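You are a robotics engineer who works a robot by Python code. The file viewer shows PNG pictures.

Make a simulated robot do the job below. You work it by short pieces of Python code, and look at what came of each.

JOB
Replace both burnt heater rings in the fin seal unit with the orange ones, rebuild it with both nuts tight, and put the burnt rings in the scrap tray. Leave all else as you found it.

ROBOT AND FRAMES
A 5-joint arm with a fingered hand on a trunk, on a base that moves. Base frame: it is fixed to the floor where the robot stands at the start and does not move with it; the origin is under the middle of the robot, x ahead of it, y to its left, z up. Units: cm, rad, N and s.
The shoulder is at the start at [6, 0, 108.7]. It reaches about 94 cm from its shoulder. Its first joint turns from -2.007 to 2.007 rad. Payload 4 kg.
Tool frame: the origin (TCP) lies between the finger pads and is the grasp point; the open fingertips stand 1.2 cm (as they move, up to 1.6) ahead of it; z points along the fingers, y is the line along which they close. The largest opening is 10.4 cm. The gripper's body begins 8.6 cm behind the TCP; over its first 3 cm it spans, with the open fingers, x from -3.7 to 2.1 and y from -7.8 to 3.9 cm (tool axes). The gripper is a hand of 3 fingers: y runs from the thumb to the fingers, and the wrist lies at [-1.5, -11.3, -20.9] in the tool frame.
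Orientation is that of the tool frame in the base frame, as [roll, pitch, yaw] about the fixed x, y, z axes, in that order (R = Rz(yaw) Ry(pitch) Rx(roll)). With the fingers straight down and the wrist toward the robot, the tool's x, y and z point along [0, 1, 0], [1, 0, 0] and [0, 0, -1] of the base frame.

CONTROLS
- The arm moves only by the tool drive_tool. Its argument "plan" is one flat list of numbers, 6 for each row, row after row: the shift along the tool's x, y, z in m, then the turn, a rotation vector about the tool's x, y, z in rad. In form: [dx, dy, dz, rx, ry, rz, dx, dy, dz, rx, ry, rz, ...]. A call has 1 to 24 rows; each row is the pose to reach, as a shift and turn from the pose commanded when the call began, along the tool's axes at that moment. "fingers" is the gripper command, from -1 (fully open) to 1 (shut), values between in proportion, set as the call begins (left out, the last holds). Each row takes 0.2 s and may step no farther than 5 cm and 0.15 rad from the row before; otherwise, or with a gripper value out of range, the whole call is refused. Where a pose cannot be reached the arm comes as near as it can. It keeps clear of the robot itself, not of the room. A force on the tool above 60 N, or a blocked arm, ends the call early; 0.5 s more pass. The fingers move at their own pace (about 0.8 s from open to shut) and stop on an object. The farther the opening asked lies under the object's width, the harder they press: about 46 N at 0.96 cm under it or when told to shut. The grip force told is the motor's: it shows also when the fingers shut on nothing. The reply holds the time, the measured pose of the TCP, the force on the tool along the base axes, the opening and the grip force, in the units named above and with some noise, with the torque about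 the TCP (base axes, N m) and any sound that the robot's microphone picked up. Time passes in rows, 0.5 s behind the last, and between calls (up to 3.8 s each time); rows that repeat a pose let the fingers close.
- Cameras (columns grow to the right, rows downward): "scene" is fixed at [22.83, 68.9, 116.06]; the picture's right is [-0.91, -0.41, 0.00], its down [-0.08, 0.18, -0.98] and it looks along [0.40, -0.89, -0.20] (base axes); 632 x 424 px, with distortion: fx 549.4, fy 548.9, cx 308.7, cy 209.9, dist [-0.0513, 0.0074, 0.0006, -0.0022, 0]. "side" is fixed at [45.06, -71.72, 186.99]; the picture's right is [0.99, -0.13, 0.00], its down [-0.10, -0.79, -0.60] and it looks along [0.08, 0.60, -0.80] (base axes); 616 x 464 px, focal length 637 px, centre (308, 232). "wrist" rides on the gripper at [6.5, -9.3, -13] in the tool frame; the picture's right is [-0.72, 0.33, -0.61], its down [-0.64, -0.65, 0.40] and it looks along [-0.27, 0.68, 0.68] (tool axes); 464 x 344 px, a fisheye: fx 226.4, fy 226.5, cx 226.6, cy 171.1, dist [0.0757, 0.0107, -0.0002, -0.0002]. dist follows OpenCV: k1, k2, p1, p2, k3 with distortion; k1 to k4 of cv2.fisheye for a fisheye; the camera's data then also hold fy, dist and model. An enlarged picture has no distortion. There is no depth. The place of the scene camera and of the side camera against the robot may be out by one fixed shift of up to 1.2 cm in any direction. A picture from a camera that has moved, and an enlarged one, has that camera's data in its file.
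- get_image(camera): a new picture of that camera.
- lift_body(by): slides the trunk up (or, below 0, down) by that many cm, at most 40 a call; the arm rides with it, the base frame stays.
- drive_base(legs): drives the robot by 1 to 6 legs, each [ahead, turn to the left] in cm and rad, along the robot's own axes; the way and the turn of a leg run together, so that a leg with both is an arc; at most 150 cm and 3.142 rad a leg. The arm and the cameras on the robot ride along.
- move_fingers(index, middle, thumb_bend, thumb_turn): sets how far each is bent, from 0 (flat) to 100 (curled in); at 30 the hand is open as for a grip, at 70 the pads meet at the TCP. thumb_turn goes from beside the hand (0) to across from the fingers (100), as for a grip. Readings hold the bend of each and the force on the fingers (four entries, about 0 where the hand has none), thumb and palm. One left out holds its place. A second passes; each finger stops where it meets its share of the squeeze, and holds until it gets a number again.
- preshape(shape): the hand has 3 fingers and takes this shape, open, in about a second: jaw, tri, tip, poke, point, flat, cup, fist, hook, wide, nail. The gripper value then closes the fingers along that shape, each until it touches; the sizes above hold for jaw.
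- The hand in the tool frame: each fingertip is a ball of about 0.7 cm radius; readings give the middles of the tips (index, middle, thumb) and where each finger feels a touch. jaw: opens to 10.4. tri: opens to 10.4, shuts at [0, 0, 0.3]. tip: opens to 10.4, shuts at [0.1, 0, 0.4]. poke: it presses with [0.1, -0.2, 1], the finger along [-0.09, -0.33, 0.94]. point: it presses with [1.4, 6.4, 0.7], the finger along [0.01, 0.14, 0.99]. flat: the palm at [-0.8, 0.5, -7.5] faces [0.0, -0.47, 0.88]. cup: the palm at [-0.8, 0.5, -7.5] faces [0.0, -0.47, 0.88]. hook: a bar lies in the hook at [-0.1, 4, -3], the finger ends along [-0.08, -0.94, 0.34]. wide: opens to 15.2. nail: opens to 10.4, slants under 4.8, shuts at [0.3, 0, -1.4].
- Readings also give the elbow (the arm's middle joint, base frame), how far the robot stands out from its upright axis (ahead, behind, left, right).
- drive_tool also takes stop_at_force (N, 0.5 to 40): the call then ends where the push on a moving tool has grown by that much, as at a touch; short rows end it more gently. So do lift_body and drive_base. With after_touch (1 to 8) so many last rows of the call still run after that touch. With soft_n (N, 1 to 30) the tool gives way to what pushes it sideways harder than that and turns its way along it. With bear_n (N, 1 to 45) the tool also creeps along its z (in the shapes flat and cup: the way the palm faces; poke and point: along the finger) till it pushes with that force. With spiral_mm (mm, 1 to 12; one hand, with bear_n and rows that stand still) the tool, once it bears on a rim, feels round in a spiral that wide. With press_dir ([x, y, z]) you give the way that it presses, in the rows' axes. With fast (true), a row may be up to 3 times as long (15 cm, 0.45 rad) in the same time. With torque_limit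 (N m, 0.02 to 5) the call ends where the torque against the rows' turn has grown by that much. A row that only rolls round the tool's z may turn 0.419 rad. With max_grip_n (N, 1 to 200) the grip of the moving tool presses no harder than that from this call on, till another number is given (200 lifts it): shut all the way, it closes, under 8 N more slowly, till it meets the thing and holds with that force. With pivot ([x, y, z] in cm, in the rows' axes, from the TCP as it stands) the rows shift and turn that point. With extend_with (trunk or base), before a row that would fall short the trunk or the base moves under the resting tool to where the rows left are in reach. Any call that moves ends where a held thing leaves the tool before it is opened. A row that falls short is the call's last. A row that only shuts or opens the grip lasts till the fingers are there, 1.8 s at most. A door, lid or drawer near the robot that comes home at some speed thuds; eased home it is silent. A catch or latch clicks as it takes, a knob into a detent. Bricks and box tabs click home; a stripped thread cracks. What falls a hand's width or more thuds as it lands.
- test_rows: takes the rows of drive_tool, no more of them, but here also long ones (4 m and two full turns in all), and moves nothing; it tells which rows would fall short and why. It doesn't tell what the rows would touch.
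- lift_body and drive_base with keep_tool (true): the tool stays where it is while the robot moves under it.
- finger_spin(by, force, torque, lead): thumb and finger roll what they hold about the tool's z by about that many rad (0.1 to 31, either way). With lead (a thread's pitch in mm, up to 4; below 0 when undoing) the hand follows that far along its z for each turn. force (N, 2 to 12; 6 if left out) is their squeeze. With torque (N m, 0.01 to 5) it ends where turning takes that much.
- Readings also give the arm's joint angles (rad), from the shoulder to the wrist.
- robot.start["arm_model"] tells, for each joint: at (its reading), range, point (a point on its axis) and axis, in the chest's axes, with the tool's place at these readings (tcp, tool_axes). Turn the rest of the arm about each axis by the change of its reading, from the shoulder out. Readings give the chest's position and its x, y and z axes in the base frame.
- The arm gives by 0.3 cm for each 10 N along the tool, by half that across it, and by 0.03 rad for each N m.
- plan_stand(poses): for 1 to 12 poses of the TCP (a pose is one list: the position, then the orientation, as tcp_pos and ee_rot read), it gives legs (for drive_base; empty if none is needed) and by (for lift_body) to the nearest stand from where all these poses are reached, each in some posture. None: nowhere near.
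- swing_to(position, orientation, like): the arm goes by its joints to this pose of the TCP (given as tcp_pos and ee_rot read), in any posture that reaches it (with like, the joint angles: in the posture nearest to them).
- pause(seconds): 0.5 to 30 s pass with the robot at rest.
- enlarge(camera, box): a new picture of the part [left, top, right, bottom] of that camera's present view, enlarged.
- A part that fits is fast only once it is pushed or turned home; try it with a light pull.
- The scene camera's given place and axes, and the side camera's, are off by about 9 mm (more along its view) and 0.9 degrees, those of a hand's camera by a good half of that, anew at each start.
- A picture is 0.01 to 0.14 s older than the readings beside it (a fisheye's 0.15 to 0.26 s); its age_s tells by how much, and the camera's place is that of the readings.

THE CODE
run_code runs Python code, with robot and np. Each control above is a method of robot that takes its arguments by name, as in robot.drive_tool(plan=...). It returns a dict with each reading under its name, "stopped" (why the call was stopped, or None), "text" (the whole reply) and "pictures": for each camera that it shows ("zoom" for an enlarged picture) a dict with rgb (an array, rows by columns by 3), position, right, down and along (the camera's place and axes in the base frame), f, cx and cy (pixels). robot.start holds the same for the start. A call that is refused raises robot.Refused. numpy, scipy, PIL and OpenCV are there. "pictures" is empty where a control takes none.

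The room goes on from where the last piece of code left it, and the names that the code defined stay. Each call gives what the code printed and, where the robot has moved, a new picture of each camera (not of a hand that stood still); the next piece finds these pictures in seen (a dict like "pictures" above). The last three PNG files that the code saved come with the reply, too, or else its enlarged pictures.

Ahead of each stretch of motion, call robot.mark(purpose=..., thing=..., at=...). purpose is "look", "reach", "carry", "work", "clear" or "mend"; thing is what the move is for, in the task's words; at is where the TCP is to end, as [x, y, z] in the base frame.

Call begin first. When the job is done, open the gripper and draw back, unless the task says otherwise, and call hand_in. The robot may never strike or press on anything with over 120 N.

Request:
begin()

```text
The code runs in /workdir/runs/start0.
t: 0.0
tcp_pos: [36.44, 23.69, 101.94]
ee_rot: [-3.141, -0.008, 2.178]
force: [0.0, -0.2, -0.4]
wrist_torque: [0.05, 0.01, -0.03]
gripper_width: 10.37
grasp_force: 0.1
shape: jaw
bend: [30.0, 30.0, 30.0, 97.0]
finger forces: [0.0, 0.0, 0.0, 0.1, 0.1, 0.0]
fingertips: [[0.6, 5.74, 0.3], [-1.02, 5.92, 0.43], [-0.04, -5.92, 0.29]]
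joint angles: [-0.618, -0.182, 0.0, 2.45, 0.0, 0.229, 0.016]
elbow: [3.9, -1.25, 143.12]
trunk travel left (down, up): [-60.0, 39.0]
robot x, y, heading: [-0.27, -0.3, 0.0]
stands out: [43.8, 28.6, 32.6, 32.6]
chest position: [-0.01, 0.02, 108.77]
chest axes: [[1.0, 0.0, 0.0], [0.0, 1.0, -0.0001], [0.0, 0.0001, 1.0]]
at 0 s; pictures: scene, wrist, side
```

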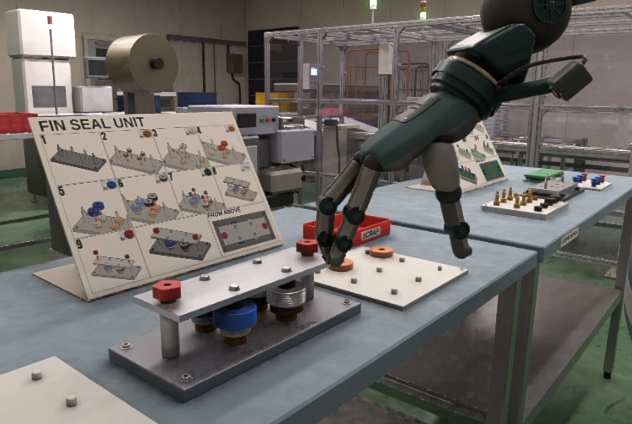

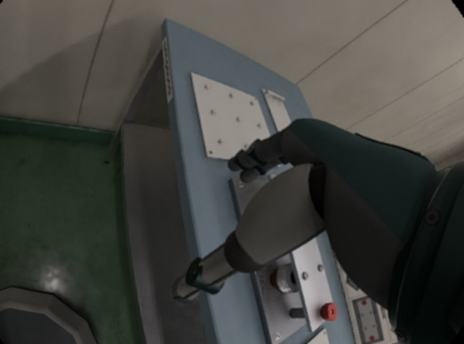

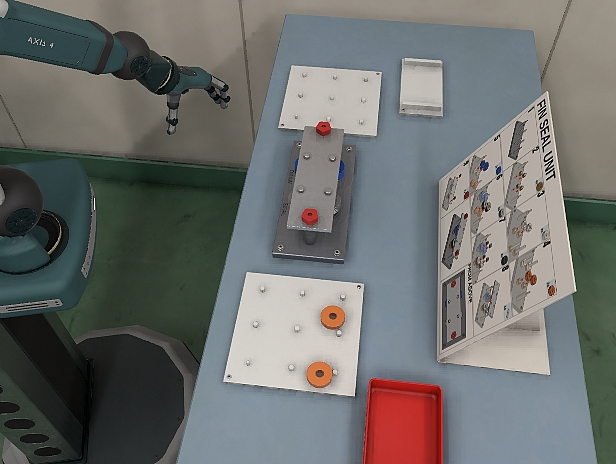

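```python
import numpy as np
from PIL import Image
print(robot.start.keys())
print(robot.start['arm_model'])
for k,v in robot.start['pictures'].items():
    print(k,{a:b for a,b in v.items() if a!='rgb'})
r=robot.enlarge(camera='scene',box=[20,105,290,305])
Image.fromarray(r['pictures']['zoom']['rgb']).save('a.png')
print(r['pictures']['zoom']['rgb'].shape, {a:b for a,b in r['pictures']['zoom'].items() if a!='rgb'})
r=robot.enlarge(camera='scene',box=[100,220,380,410])
Image.fromarray(r['pictures']['zoom']['rgb']).save('b.png')
r=robot.enlarge(camera='side',box=[250,110,390,280])
Image.fromarray(r['pictures']['zoom']['rgb']).save('c.png')
```

```text
dict_keys(['stopped', 'text', 't', 'tcp_pos', 'ee_rot', 'force', 'wrist_torque', 'gripper_width', 'grasp_force', 'shape', 'bend', 'finger forces', 'fingertips', 'joint angles', 'elbow', 'trunk travel left (down, up)', 'robot x, y, heading', 'stands out', 'chest position', 'chest axes', 'pictures', 'arm_model'])
{'at': [-0.61837, -0.18221, 0.0, 2.45009, 0.0, 0.22811, 0.01501], 'range': [[-1.95477, 1.95477], [-0.31416, 2.70526], [0.0, 0.0], [0.03491, 2.56563], [0.0, 0.0], [-2.00713, 2.00713], [-3.00197, 3.00197]], 'point': [[6.0, -0.01, -9.99], [6.0, -0.01, 0.01], [4.5, -1.08, 10.02], [3.98, -1.45, 34.06], [13.03, 4.98, 29.64], [28.09, 15.7, 14.16], [31.53, 18.15, 8.57]], 'axis': [[0.0, 0.0001, -1.0], [-0.5797, 0.8148, 0.0001], [0.0, 0.0, 0.0], [-0.5797, 0.8148, 0.0001], [0.0, 0.0, 0.0], [-0.5797, 0.8148, 0.0001], [0.4903, 0.3489, -0.7987]], 'slides': [False, False, False, False, False, False, False], 'tcp': [36.45, 23.57, -6.75], 'tool_axes': [[-0.5698, 0.8217, 0.0092], [0.8217, 0.5699, -0.0001], [-0.0053, 0.0075, -1.0]]}
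scene {'position': array([ 22.83,  68.9 , 116.06]), 'right': array([-0.911 , -0.4123,  0.    ]), 'down': array([-0.0835,  0.1845, -0.9793]), 'along': array([ 0.4038, -0.8922, -0.2026]), 'f': 549.4, 'cx': 308.7, 'cy': 209.9, 'fy': 548.9, 'dist': array([-0.0513,  0.0074,  0.0006, -0.0022,  0.    ]), 'model': 'radial', 'age_s': 0.119}
wrist {'position': array([ 25.27,  23.54, 114.91]), 'right': array([ 0.6808, -0.41  ,  0.607 ]), 'down': array([-0.1752, -0.8958, -0.4085]), 'along': array([ 0.7112,  0.1718, -0.6817]), 'f': 226.4, 'cx': 226.6, 'cy': 171.1, 'fy': 226.5, 'dist': array([ 0.0757,  0.0107, -0.0002, -0.0002]), 'model': 'fisheye', 'age_s': 0.238}
side {'position': array([ 45.06, -71.72, 186.99]), 'right': array([ 0.9914, -0.1305,  0.    ]), 'down': array([-0.1044, -0.7928, -0.6005]), 'along': array([ 0.0784,  0.5954, -0.7996]), 'f': 637.4, 'cx': 308.0, 'cy': 232.0, 'age_s': 0.126}
(421, 632, 3) {'position': array([ 22.83,  68.9 , 116.06]), 'right': array([-0.911 , -0.4123,  0.    ]), 'down': array([-0.0835,  0.1845, -0.9793]), 'along': array([ 0.4038, -0.8922, -0.2026]), 'f': 1141.2, 'cx': 638.8, 'cy': 221.3, 'age_s': 0.119}
at 0 s; pictures: a.png, b.png, c.png
```

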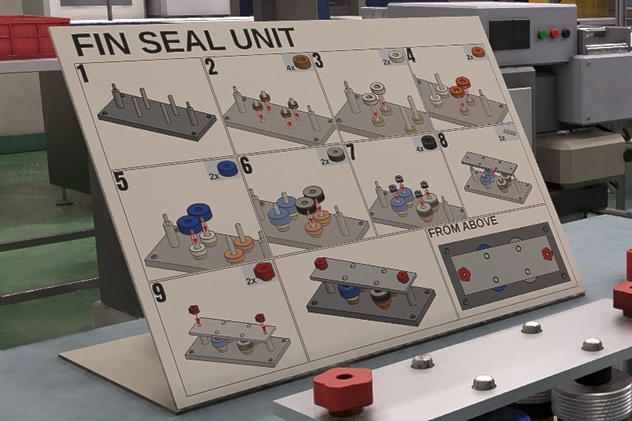

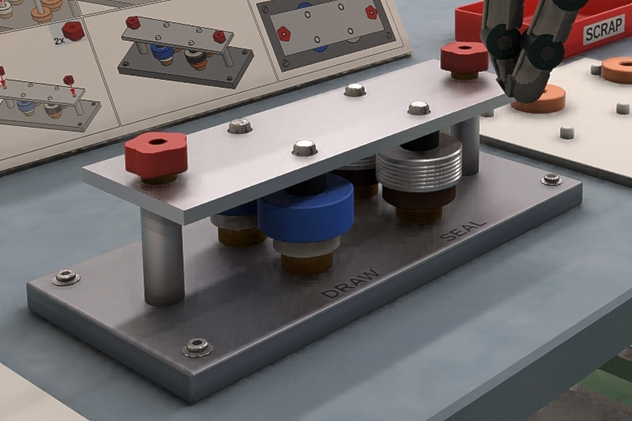

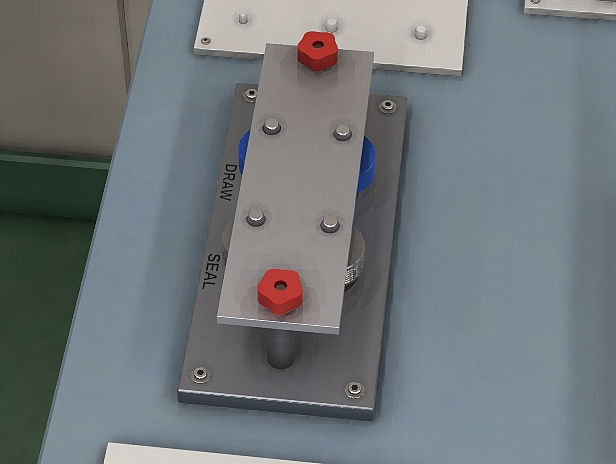

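```python
def Z(cam,box,name=None):
    r=robot.enlarge(camera=cam,box=box)
    p=r['pictures']['zoom']
    if name: Image.fromarray(p['rgb']).save(name)
    return p
Z('scene',[95,120,175,175],'a.png')
Z('scene',[160,118,245,175],'b.png')
Z('scene',[55,170,165,235],'c.png')
```

```text
at 0 s; pictures: a.png, b.png, c.png
```

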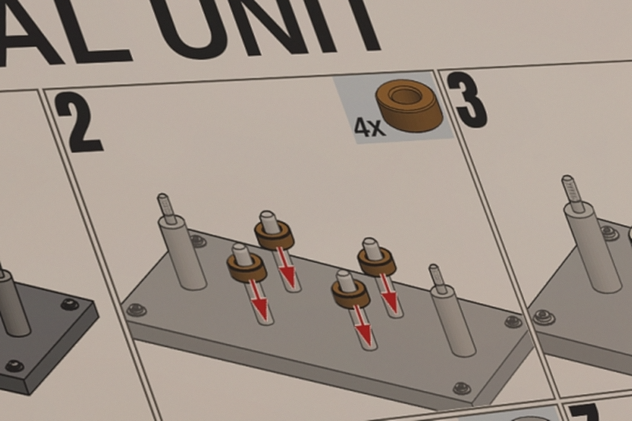

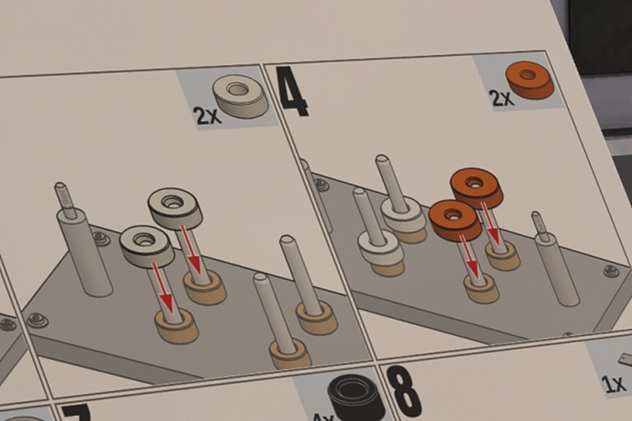

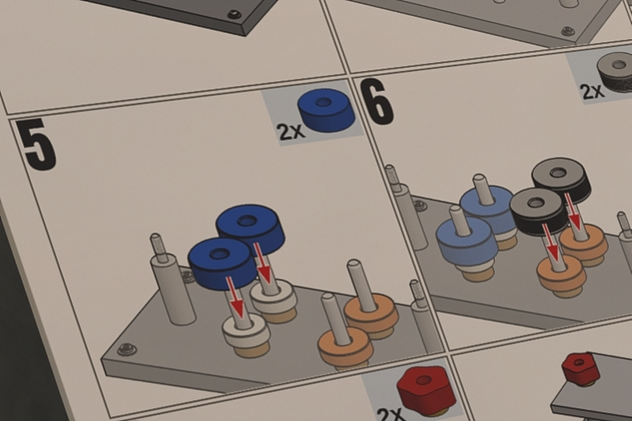

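```python
Z('scene',[160,160,265,225],'a.png')
Z('scene',[135,205,285,285],'b.png')
Z('scene',[185,270,325,360],'c.png')
```

```text
at 0 s; pictures: a.png, b.png, c.png
```

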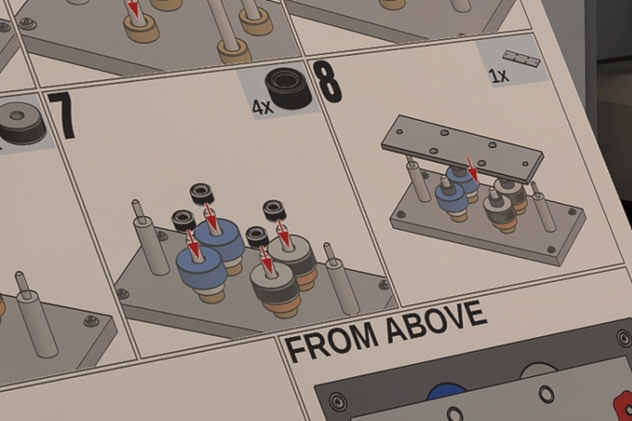

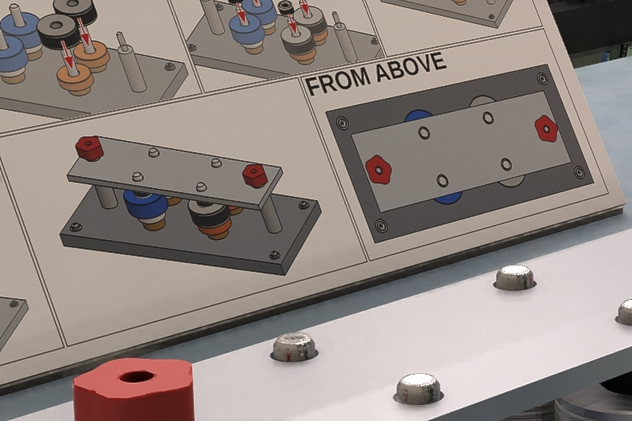

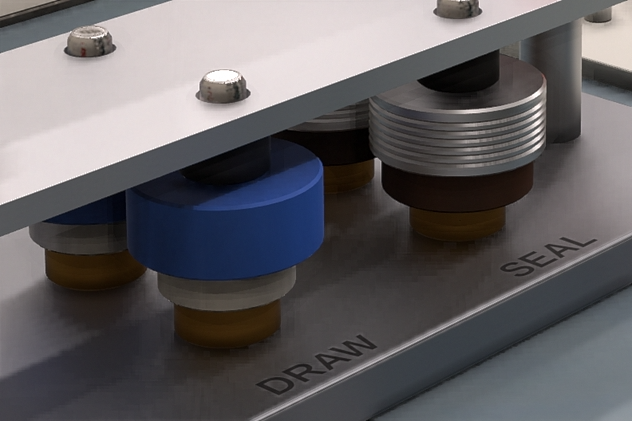

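```python
Z('side',[210,260,380,405],'a.png')
Z('side',[270,45,455,150],'b.png')
Z('scene',[290,205,480,320],'c.png')
```

```text
at 0 s; pictures: a.png, b.png, c.png
```

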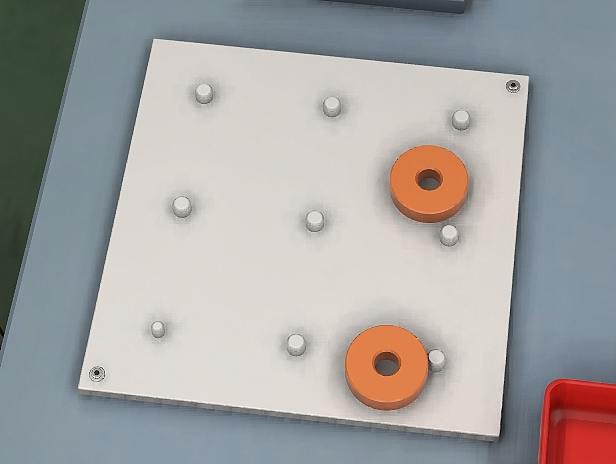

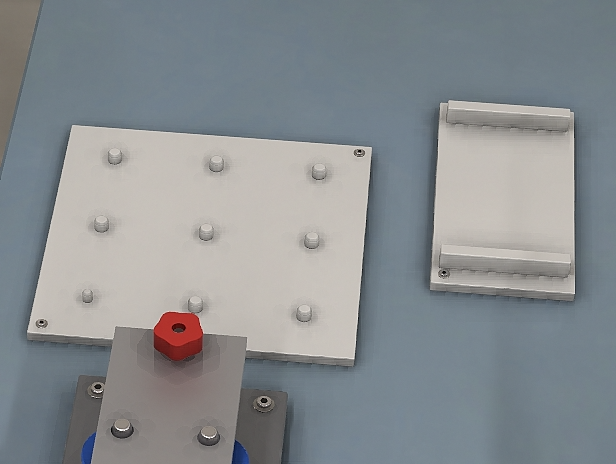

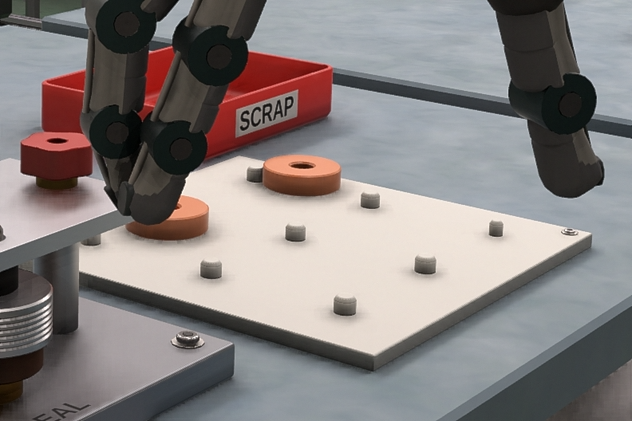

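```python
Z('scene',[125,265,215,370],'a.png')
Z('scene',[70,228,150,295],'b.png')
Z('side',[430,85,585,370],'c.png')
```

```text
at 0 s; pictures: a.png, b.png, c.png
```

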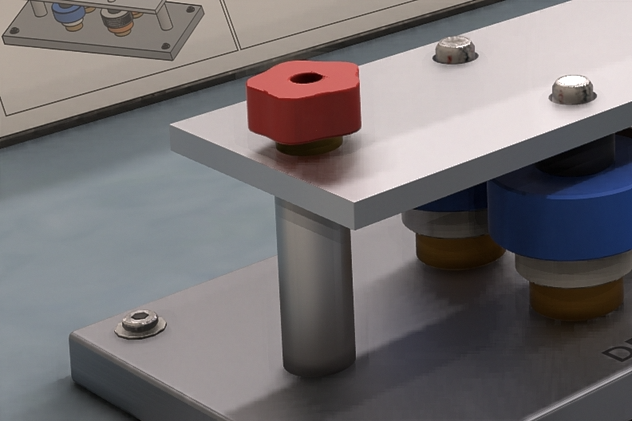

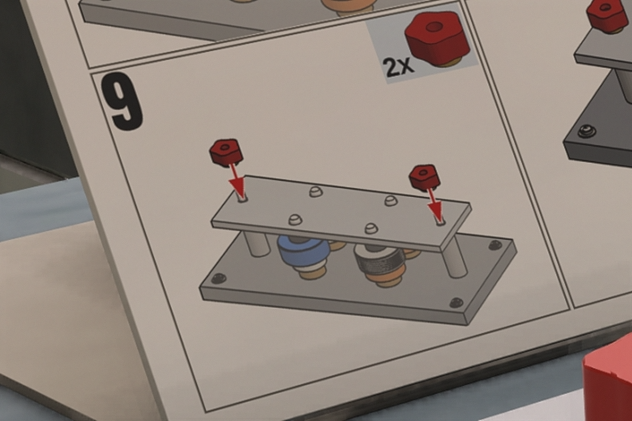

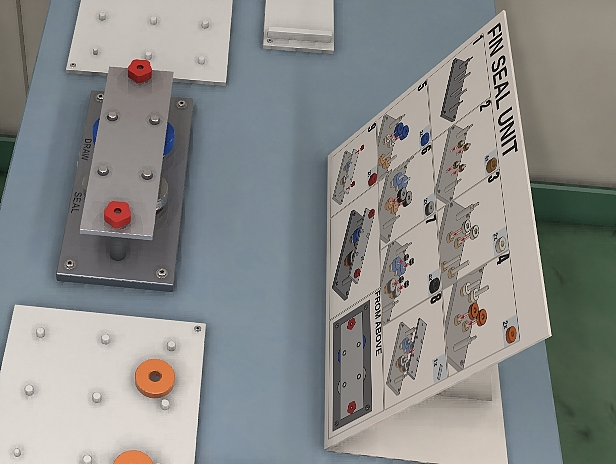

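```python
import cv2, pickle
from scipy.spatial.transform import Rotation as Rot
from scipy.optimize import least_squares
from PIL import ImageDraw
ZS={}
def ZZ(key,cam,box,name=None,up=2):
    p=Z(cam,box); p['cam']=cam; ZS[key]=p
    if name:
        im=Image.fromarray(p['rgb']); im=im.resize((im.width*up,im.height*up),Image.BICUBIC); im.save(name)
    return p
p=ZZ('s1','side',[255,115,375,195],'a.png'); print(p['rgb'].shape,p['f'],p['cx'],p['cy'])
p=ZZ('s2','side',[255,180,375,270],'b.png'); print(p['rgb'].shape,p['f'],p['cx'],p['cy'])
p=ZZ('c1','scene',[100,255,250,355],'c.png'); print(p['rgb'].shape,p['f'],p['cx'],p['cy'])
```

```text
(464, 616, 3) 3272.1 272.1 627.3
(464, 616, 3) 3272.1 272.1 267.9
(421, 632, 3) 2285.3 875.4 -187.9
at 0 s; pictures: a.png, b.png, c.png
```

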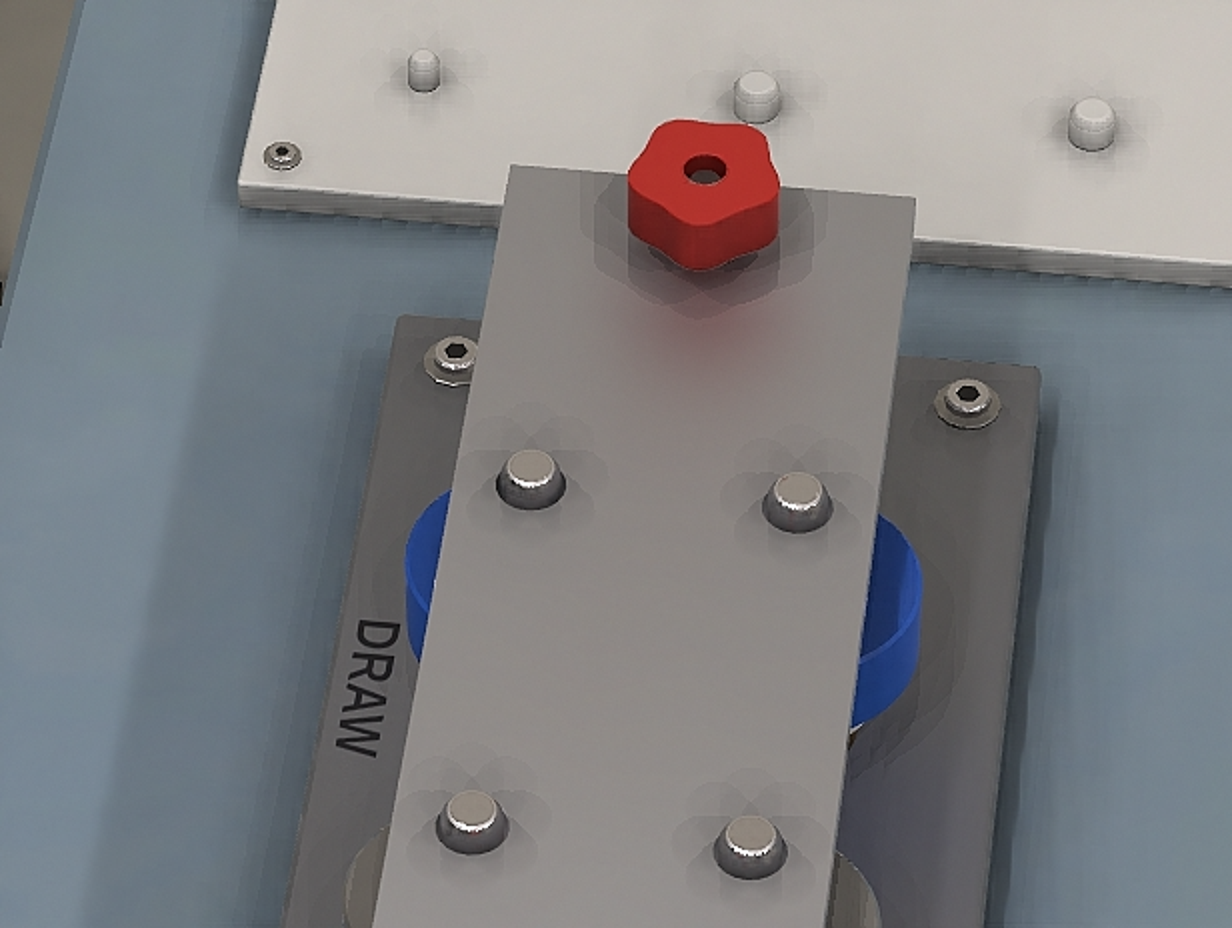

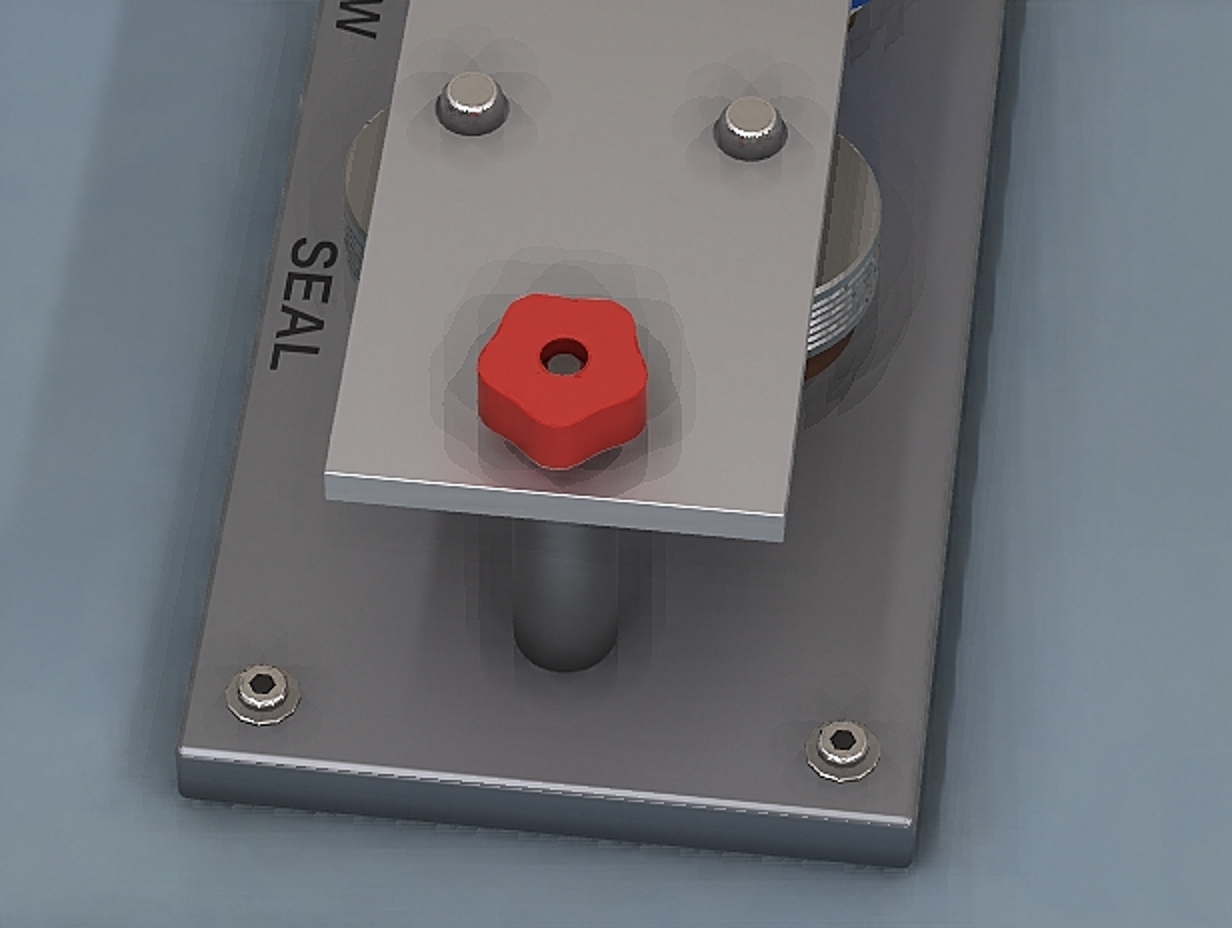

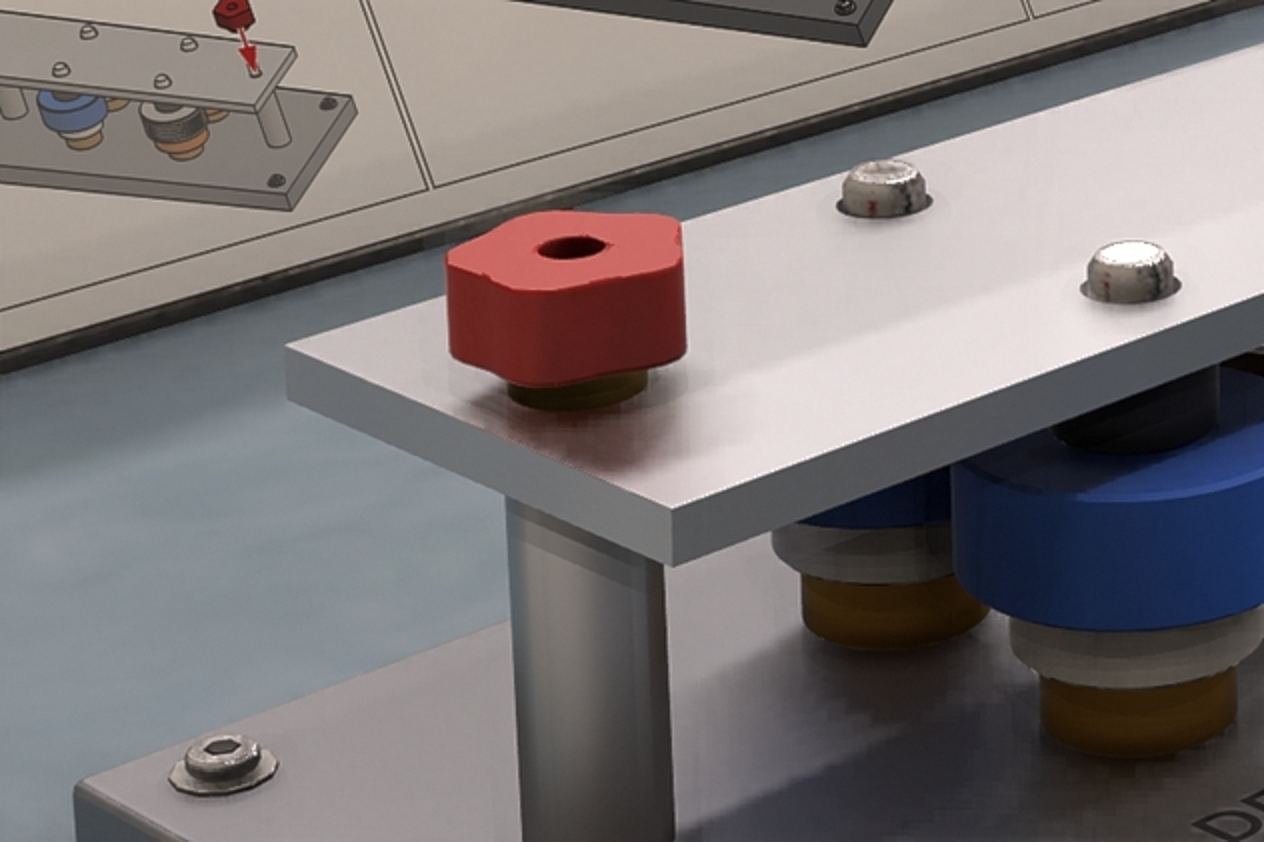

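```python
p=ZZ('c2','scene',[235,228,375,330],'a.png')
p=ZZ('c3','scene',[100,325,250,415],'b.png')
p=ZZ('c4','scene',[320,230,475,320],'c.png')
```

```text
at 0 s; pictures: a.png, b.png, c.png
```

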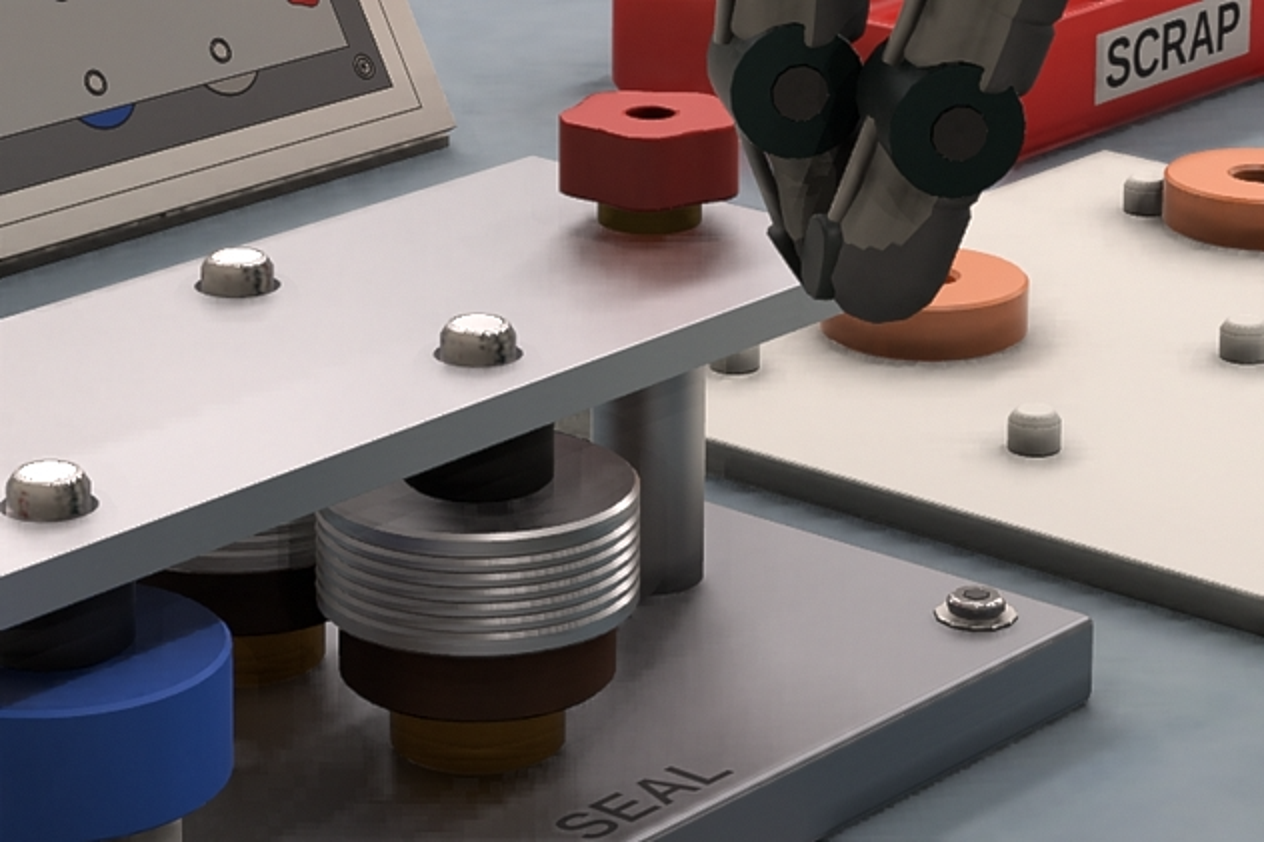

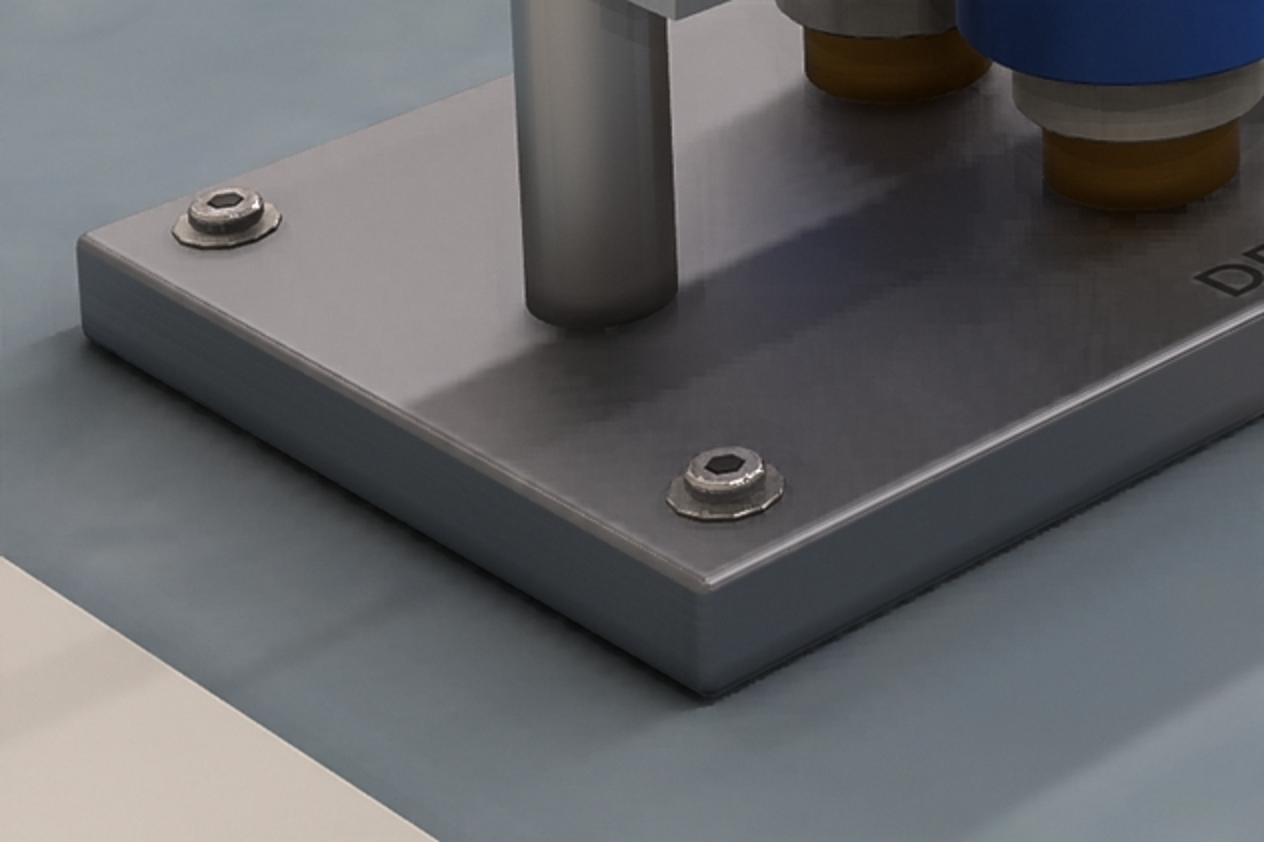

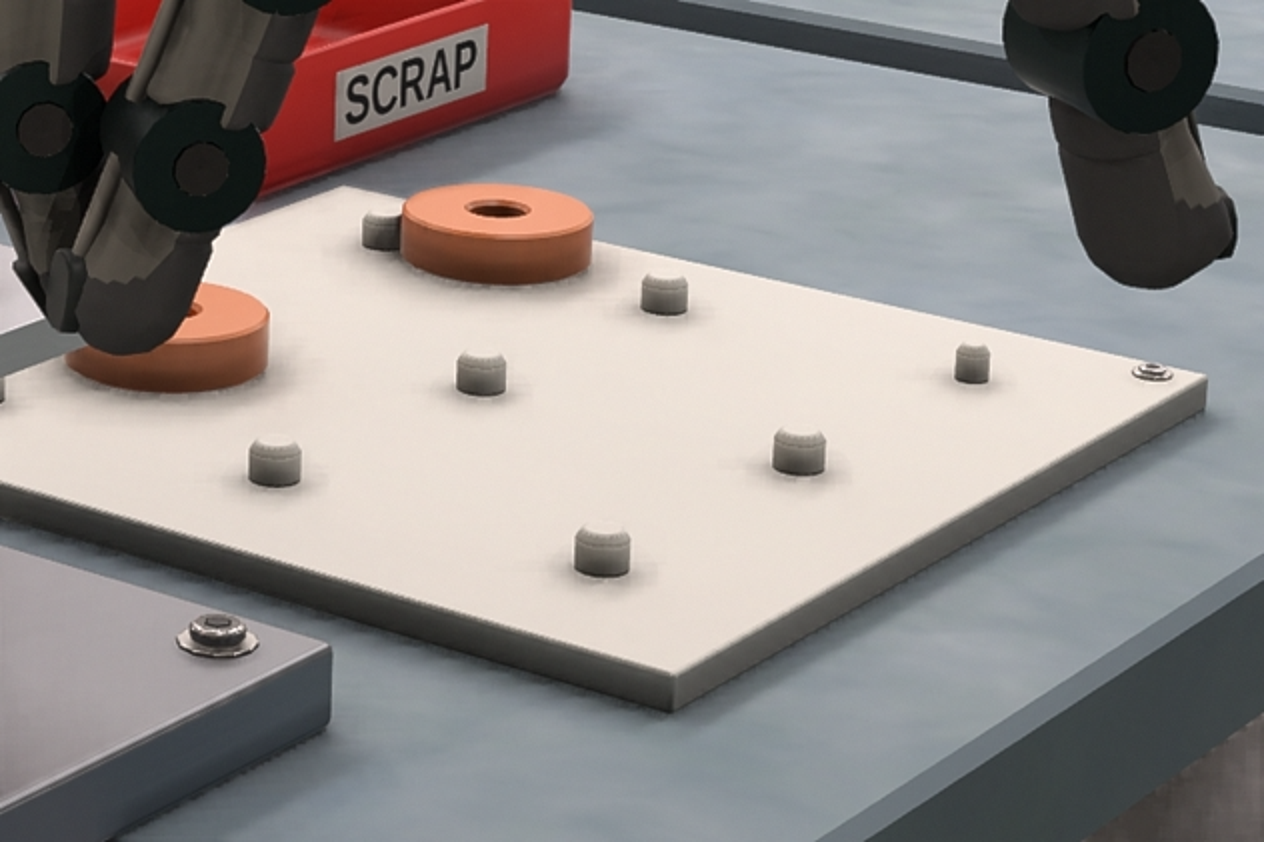

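```python
p=ZZ('s3','side',[215,265,375,400],'a.png')
p=ZZ('s4','side',[270,52,450,145],'b.png')
p=ZZ('c5','scene',[0,340,150,424],'c.png')
```

```text
at 0 s; pictures: a.png, b.png, c.png
```

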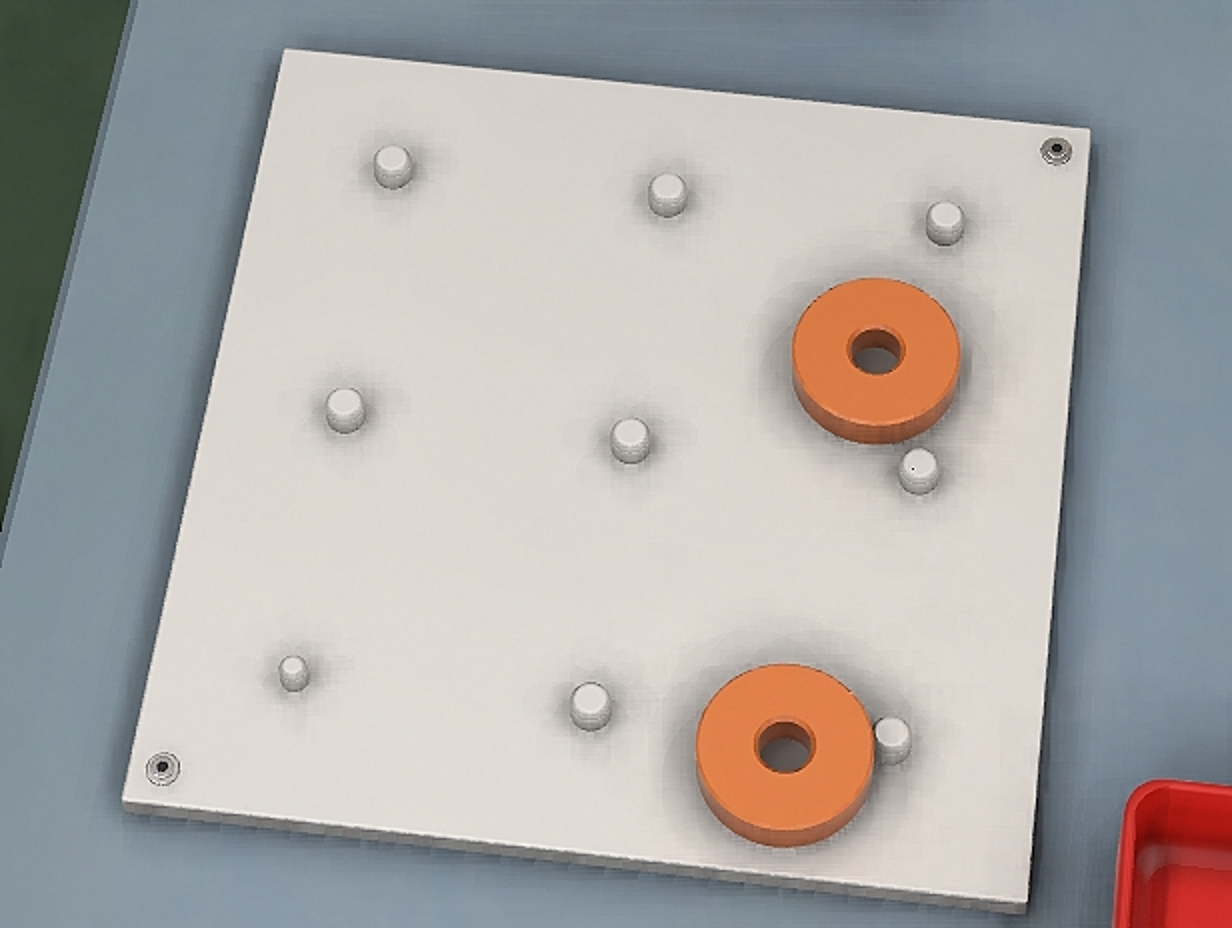

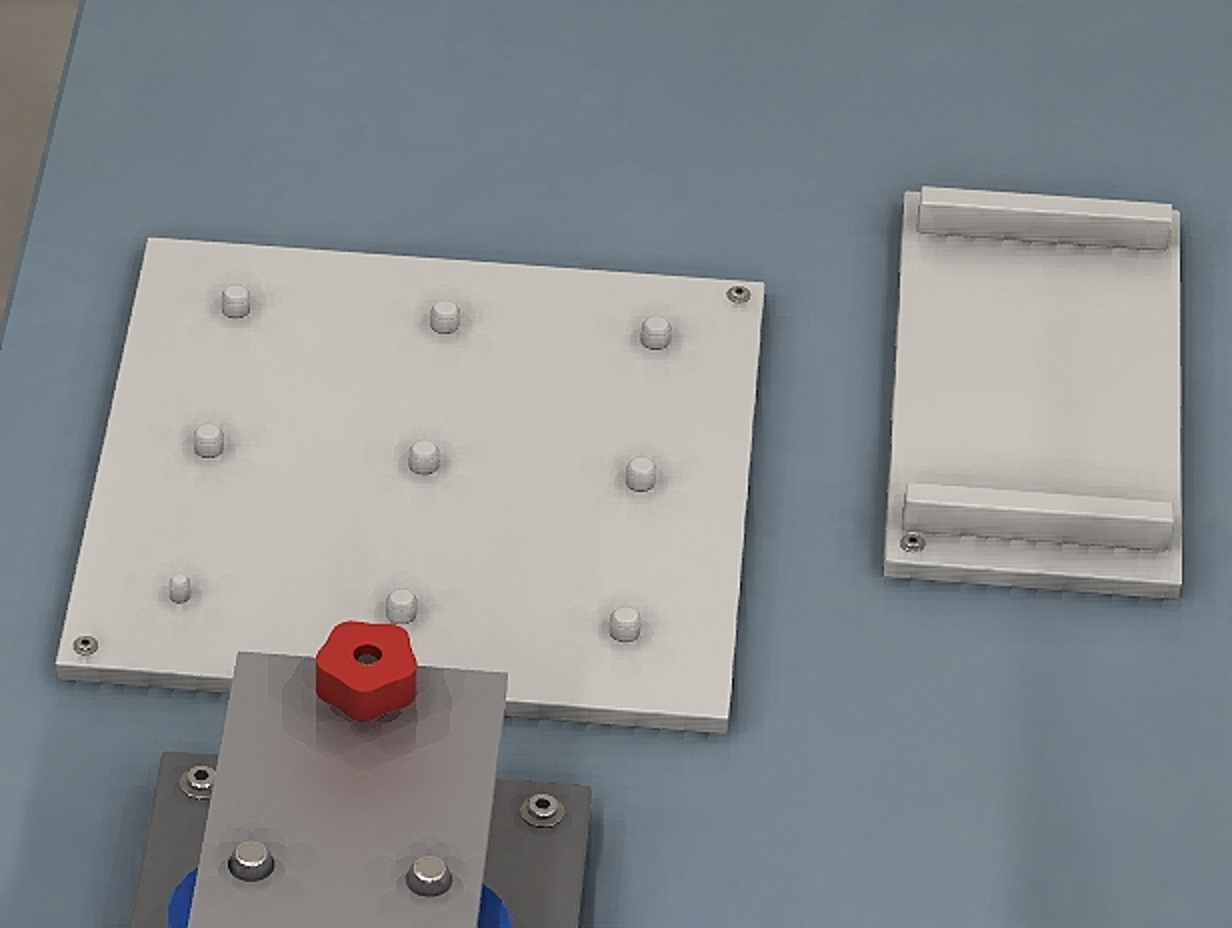

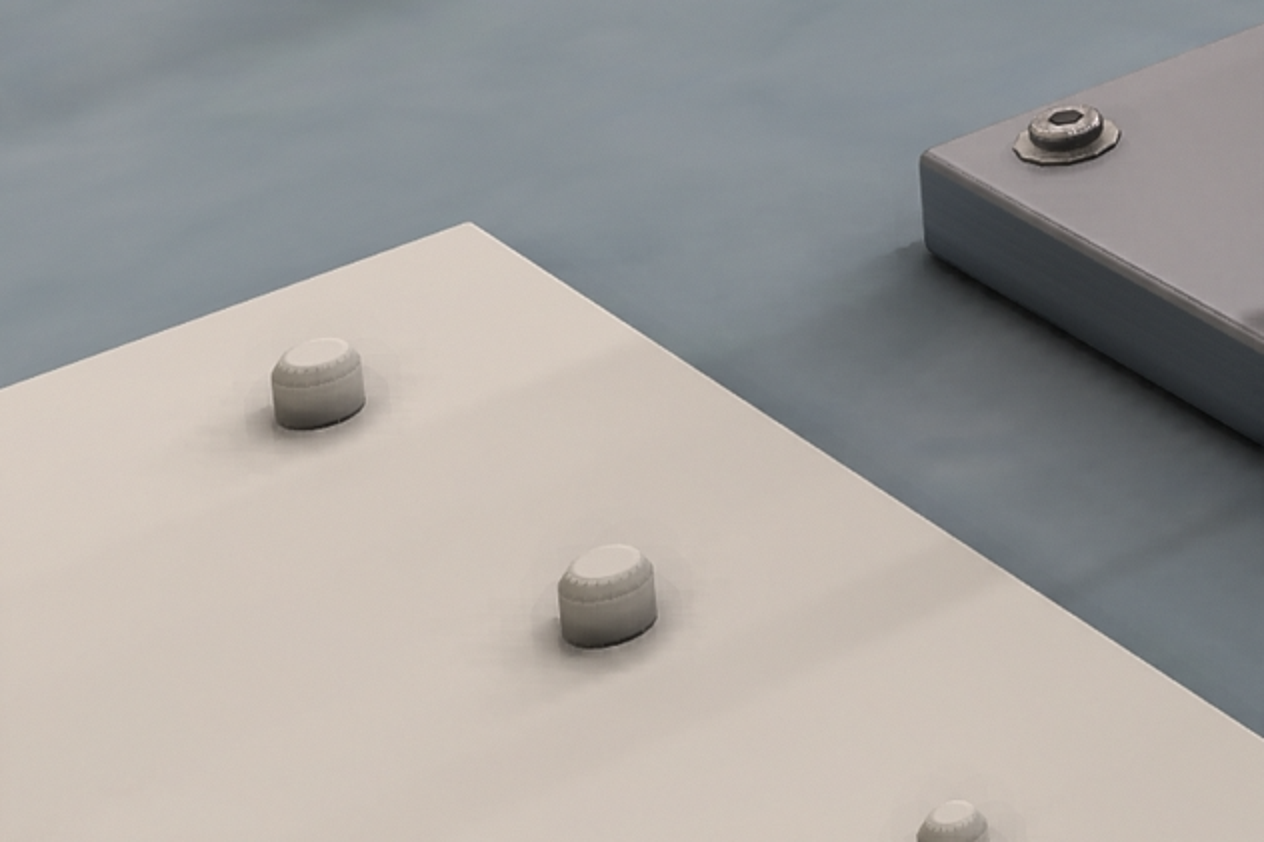

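```python
p=ZZ('s5','side',[140,60,245,140],'a.png')
p=ZZ('c6','scene',[305,160,485,280],'b.png')
p=ZZ('w0','wrist',[150,120,350,344],'c.png')
print({a:b for a,b in p.items() if a!='rgb'})
```

```text
{'position': array([ 25.27,  23.54, 114.91]), 'right': array([ 0.6808, -0.41  ,  0.607 ]), 'down': array([-0.1752, -0.8958, -0.4085]), 'along': array([ 0.7112,  0.1718, -0.6817]), 'f': 376.0, 'cx': 176.9, 'cy': 93.0, 'age_s': 0.238, 'cam': 'wrist'}
at 0 s; pictures: a.png, b.png, c.png
```

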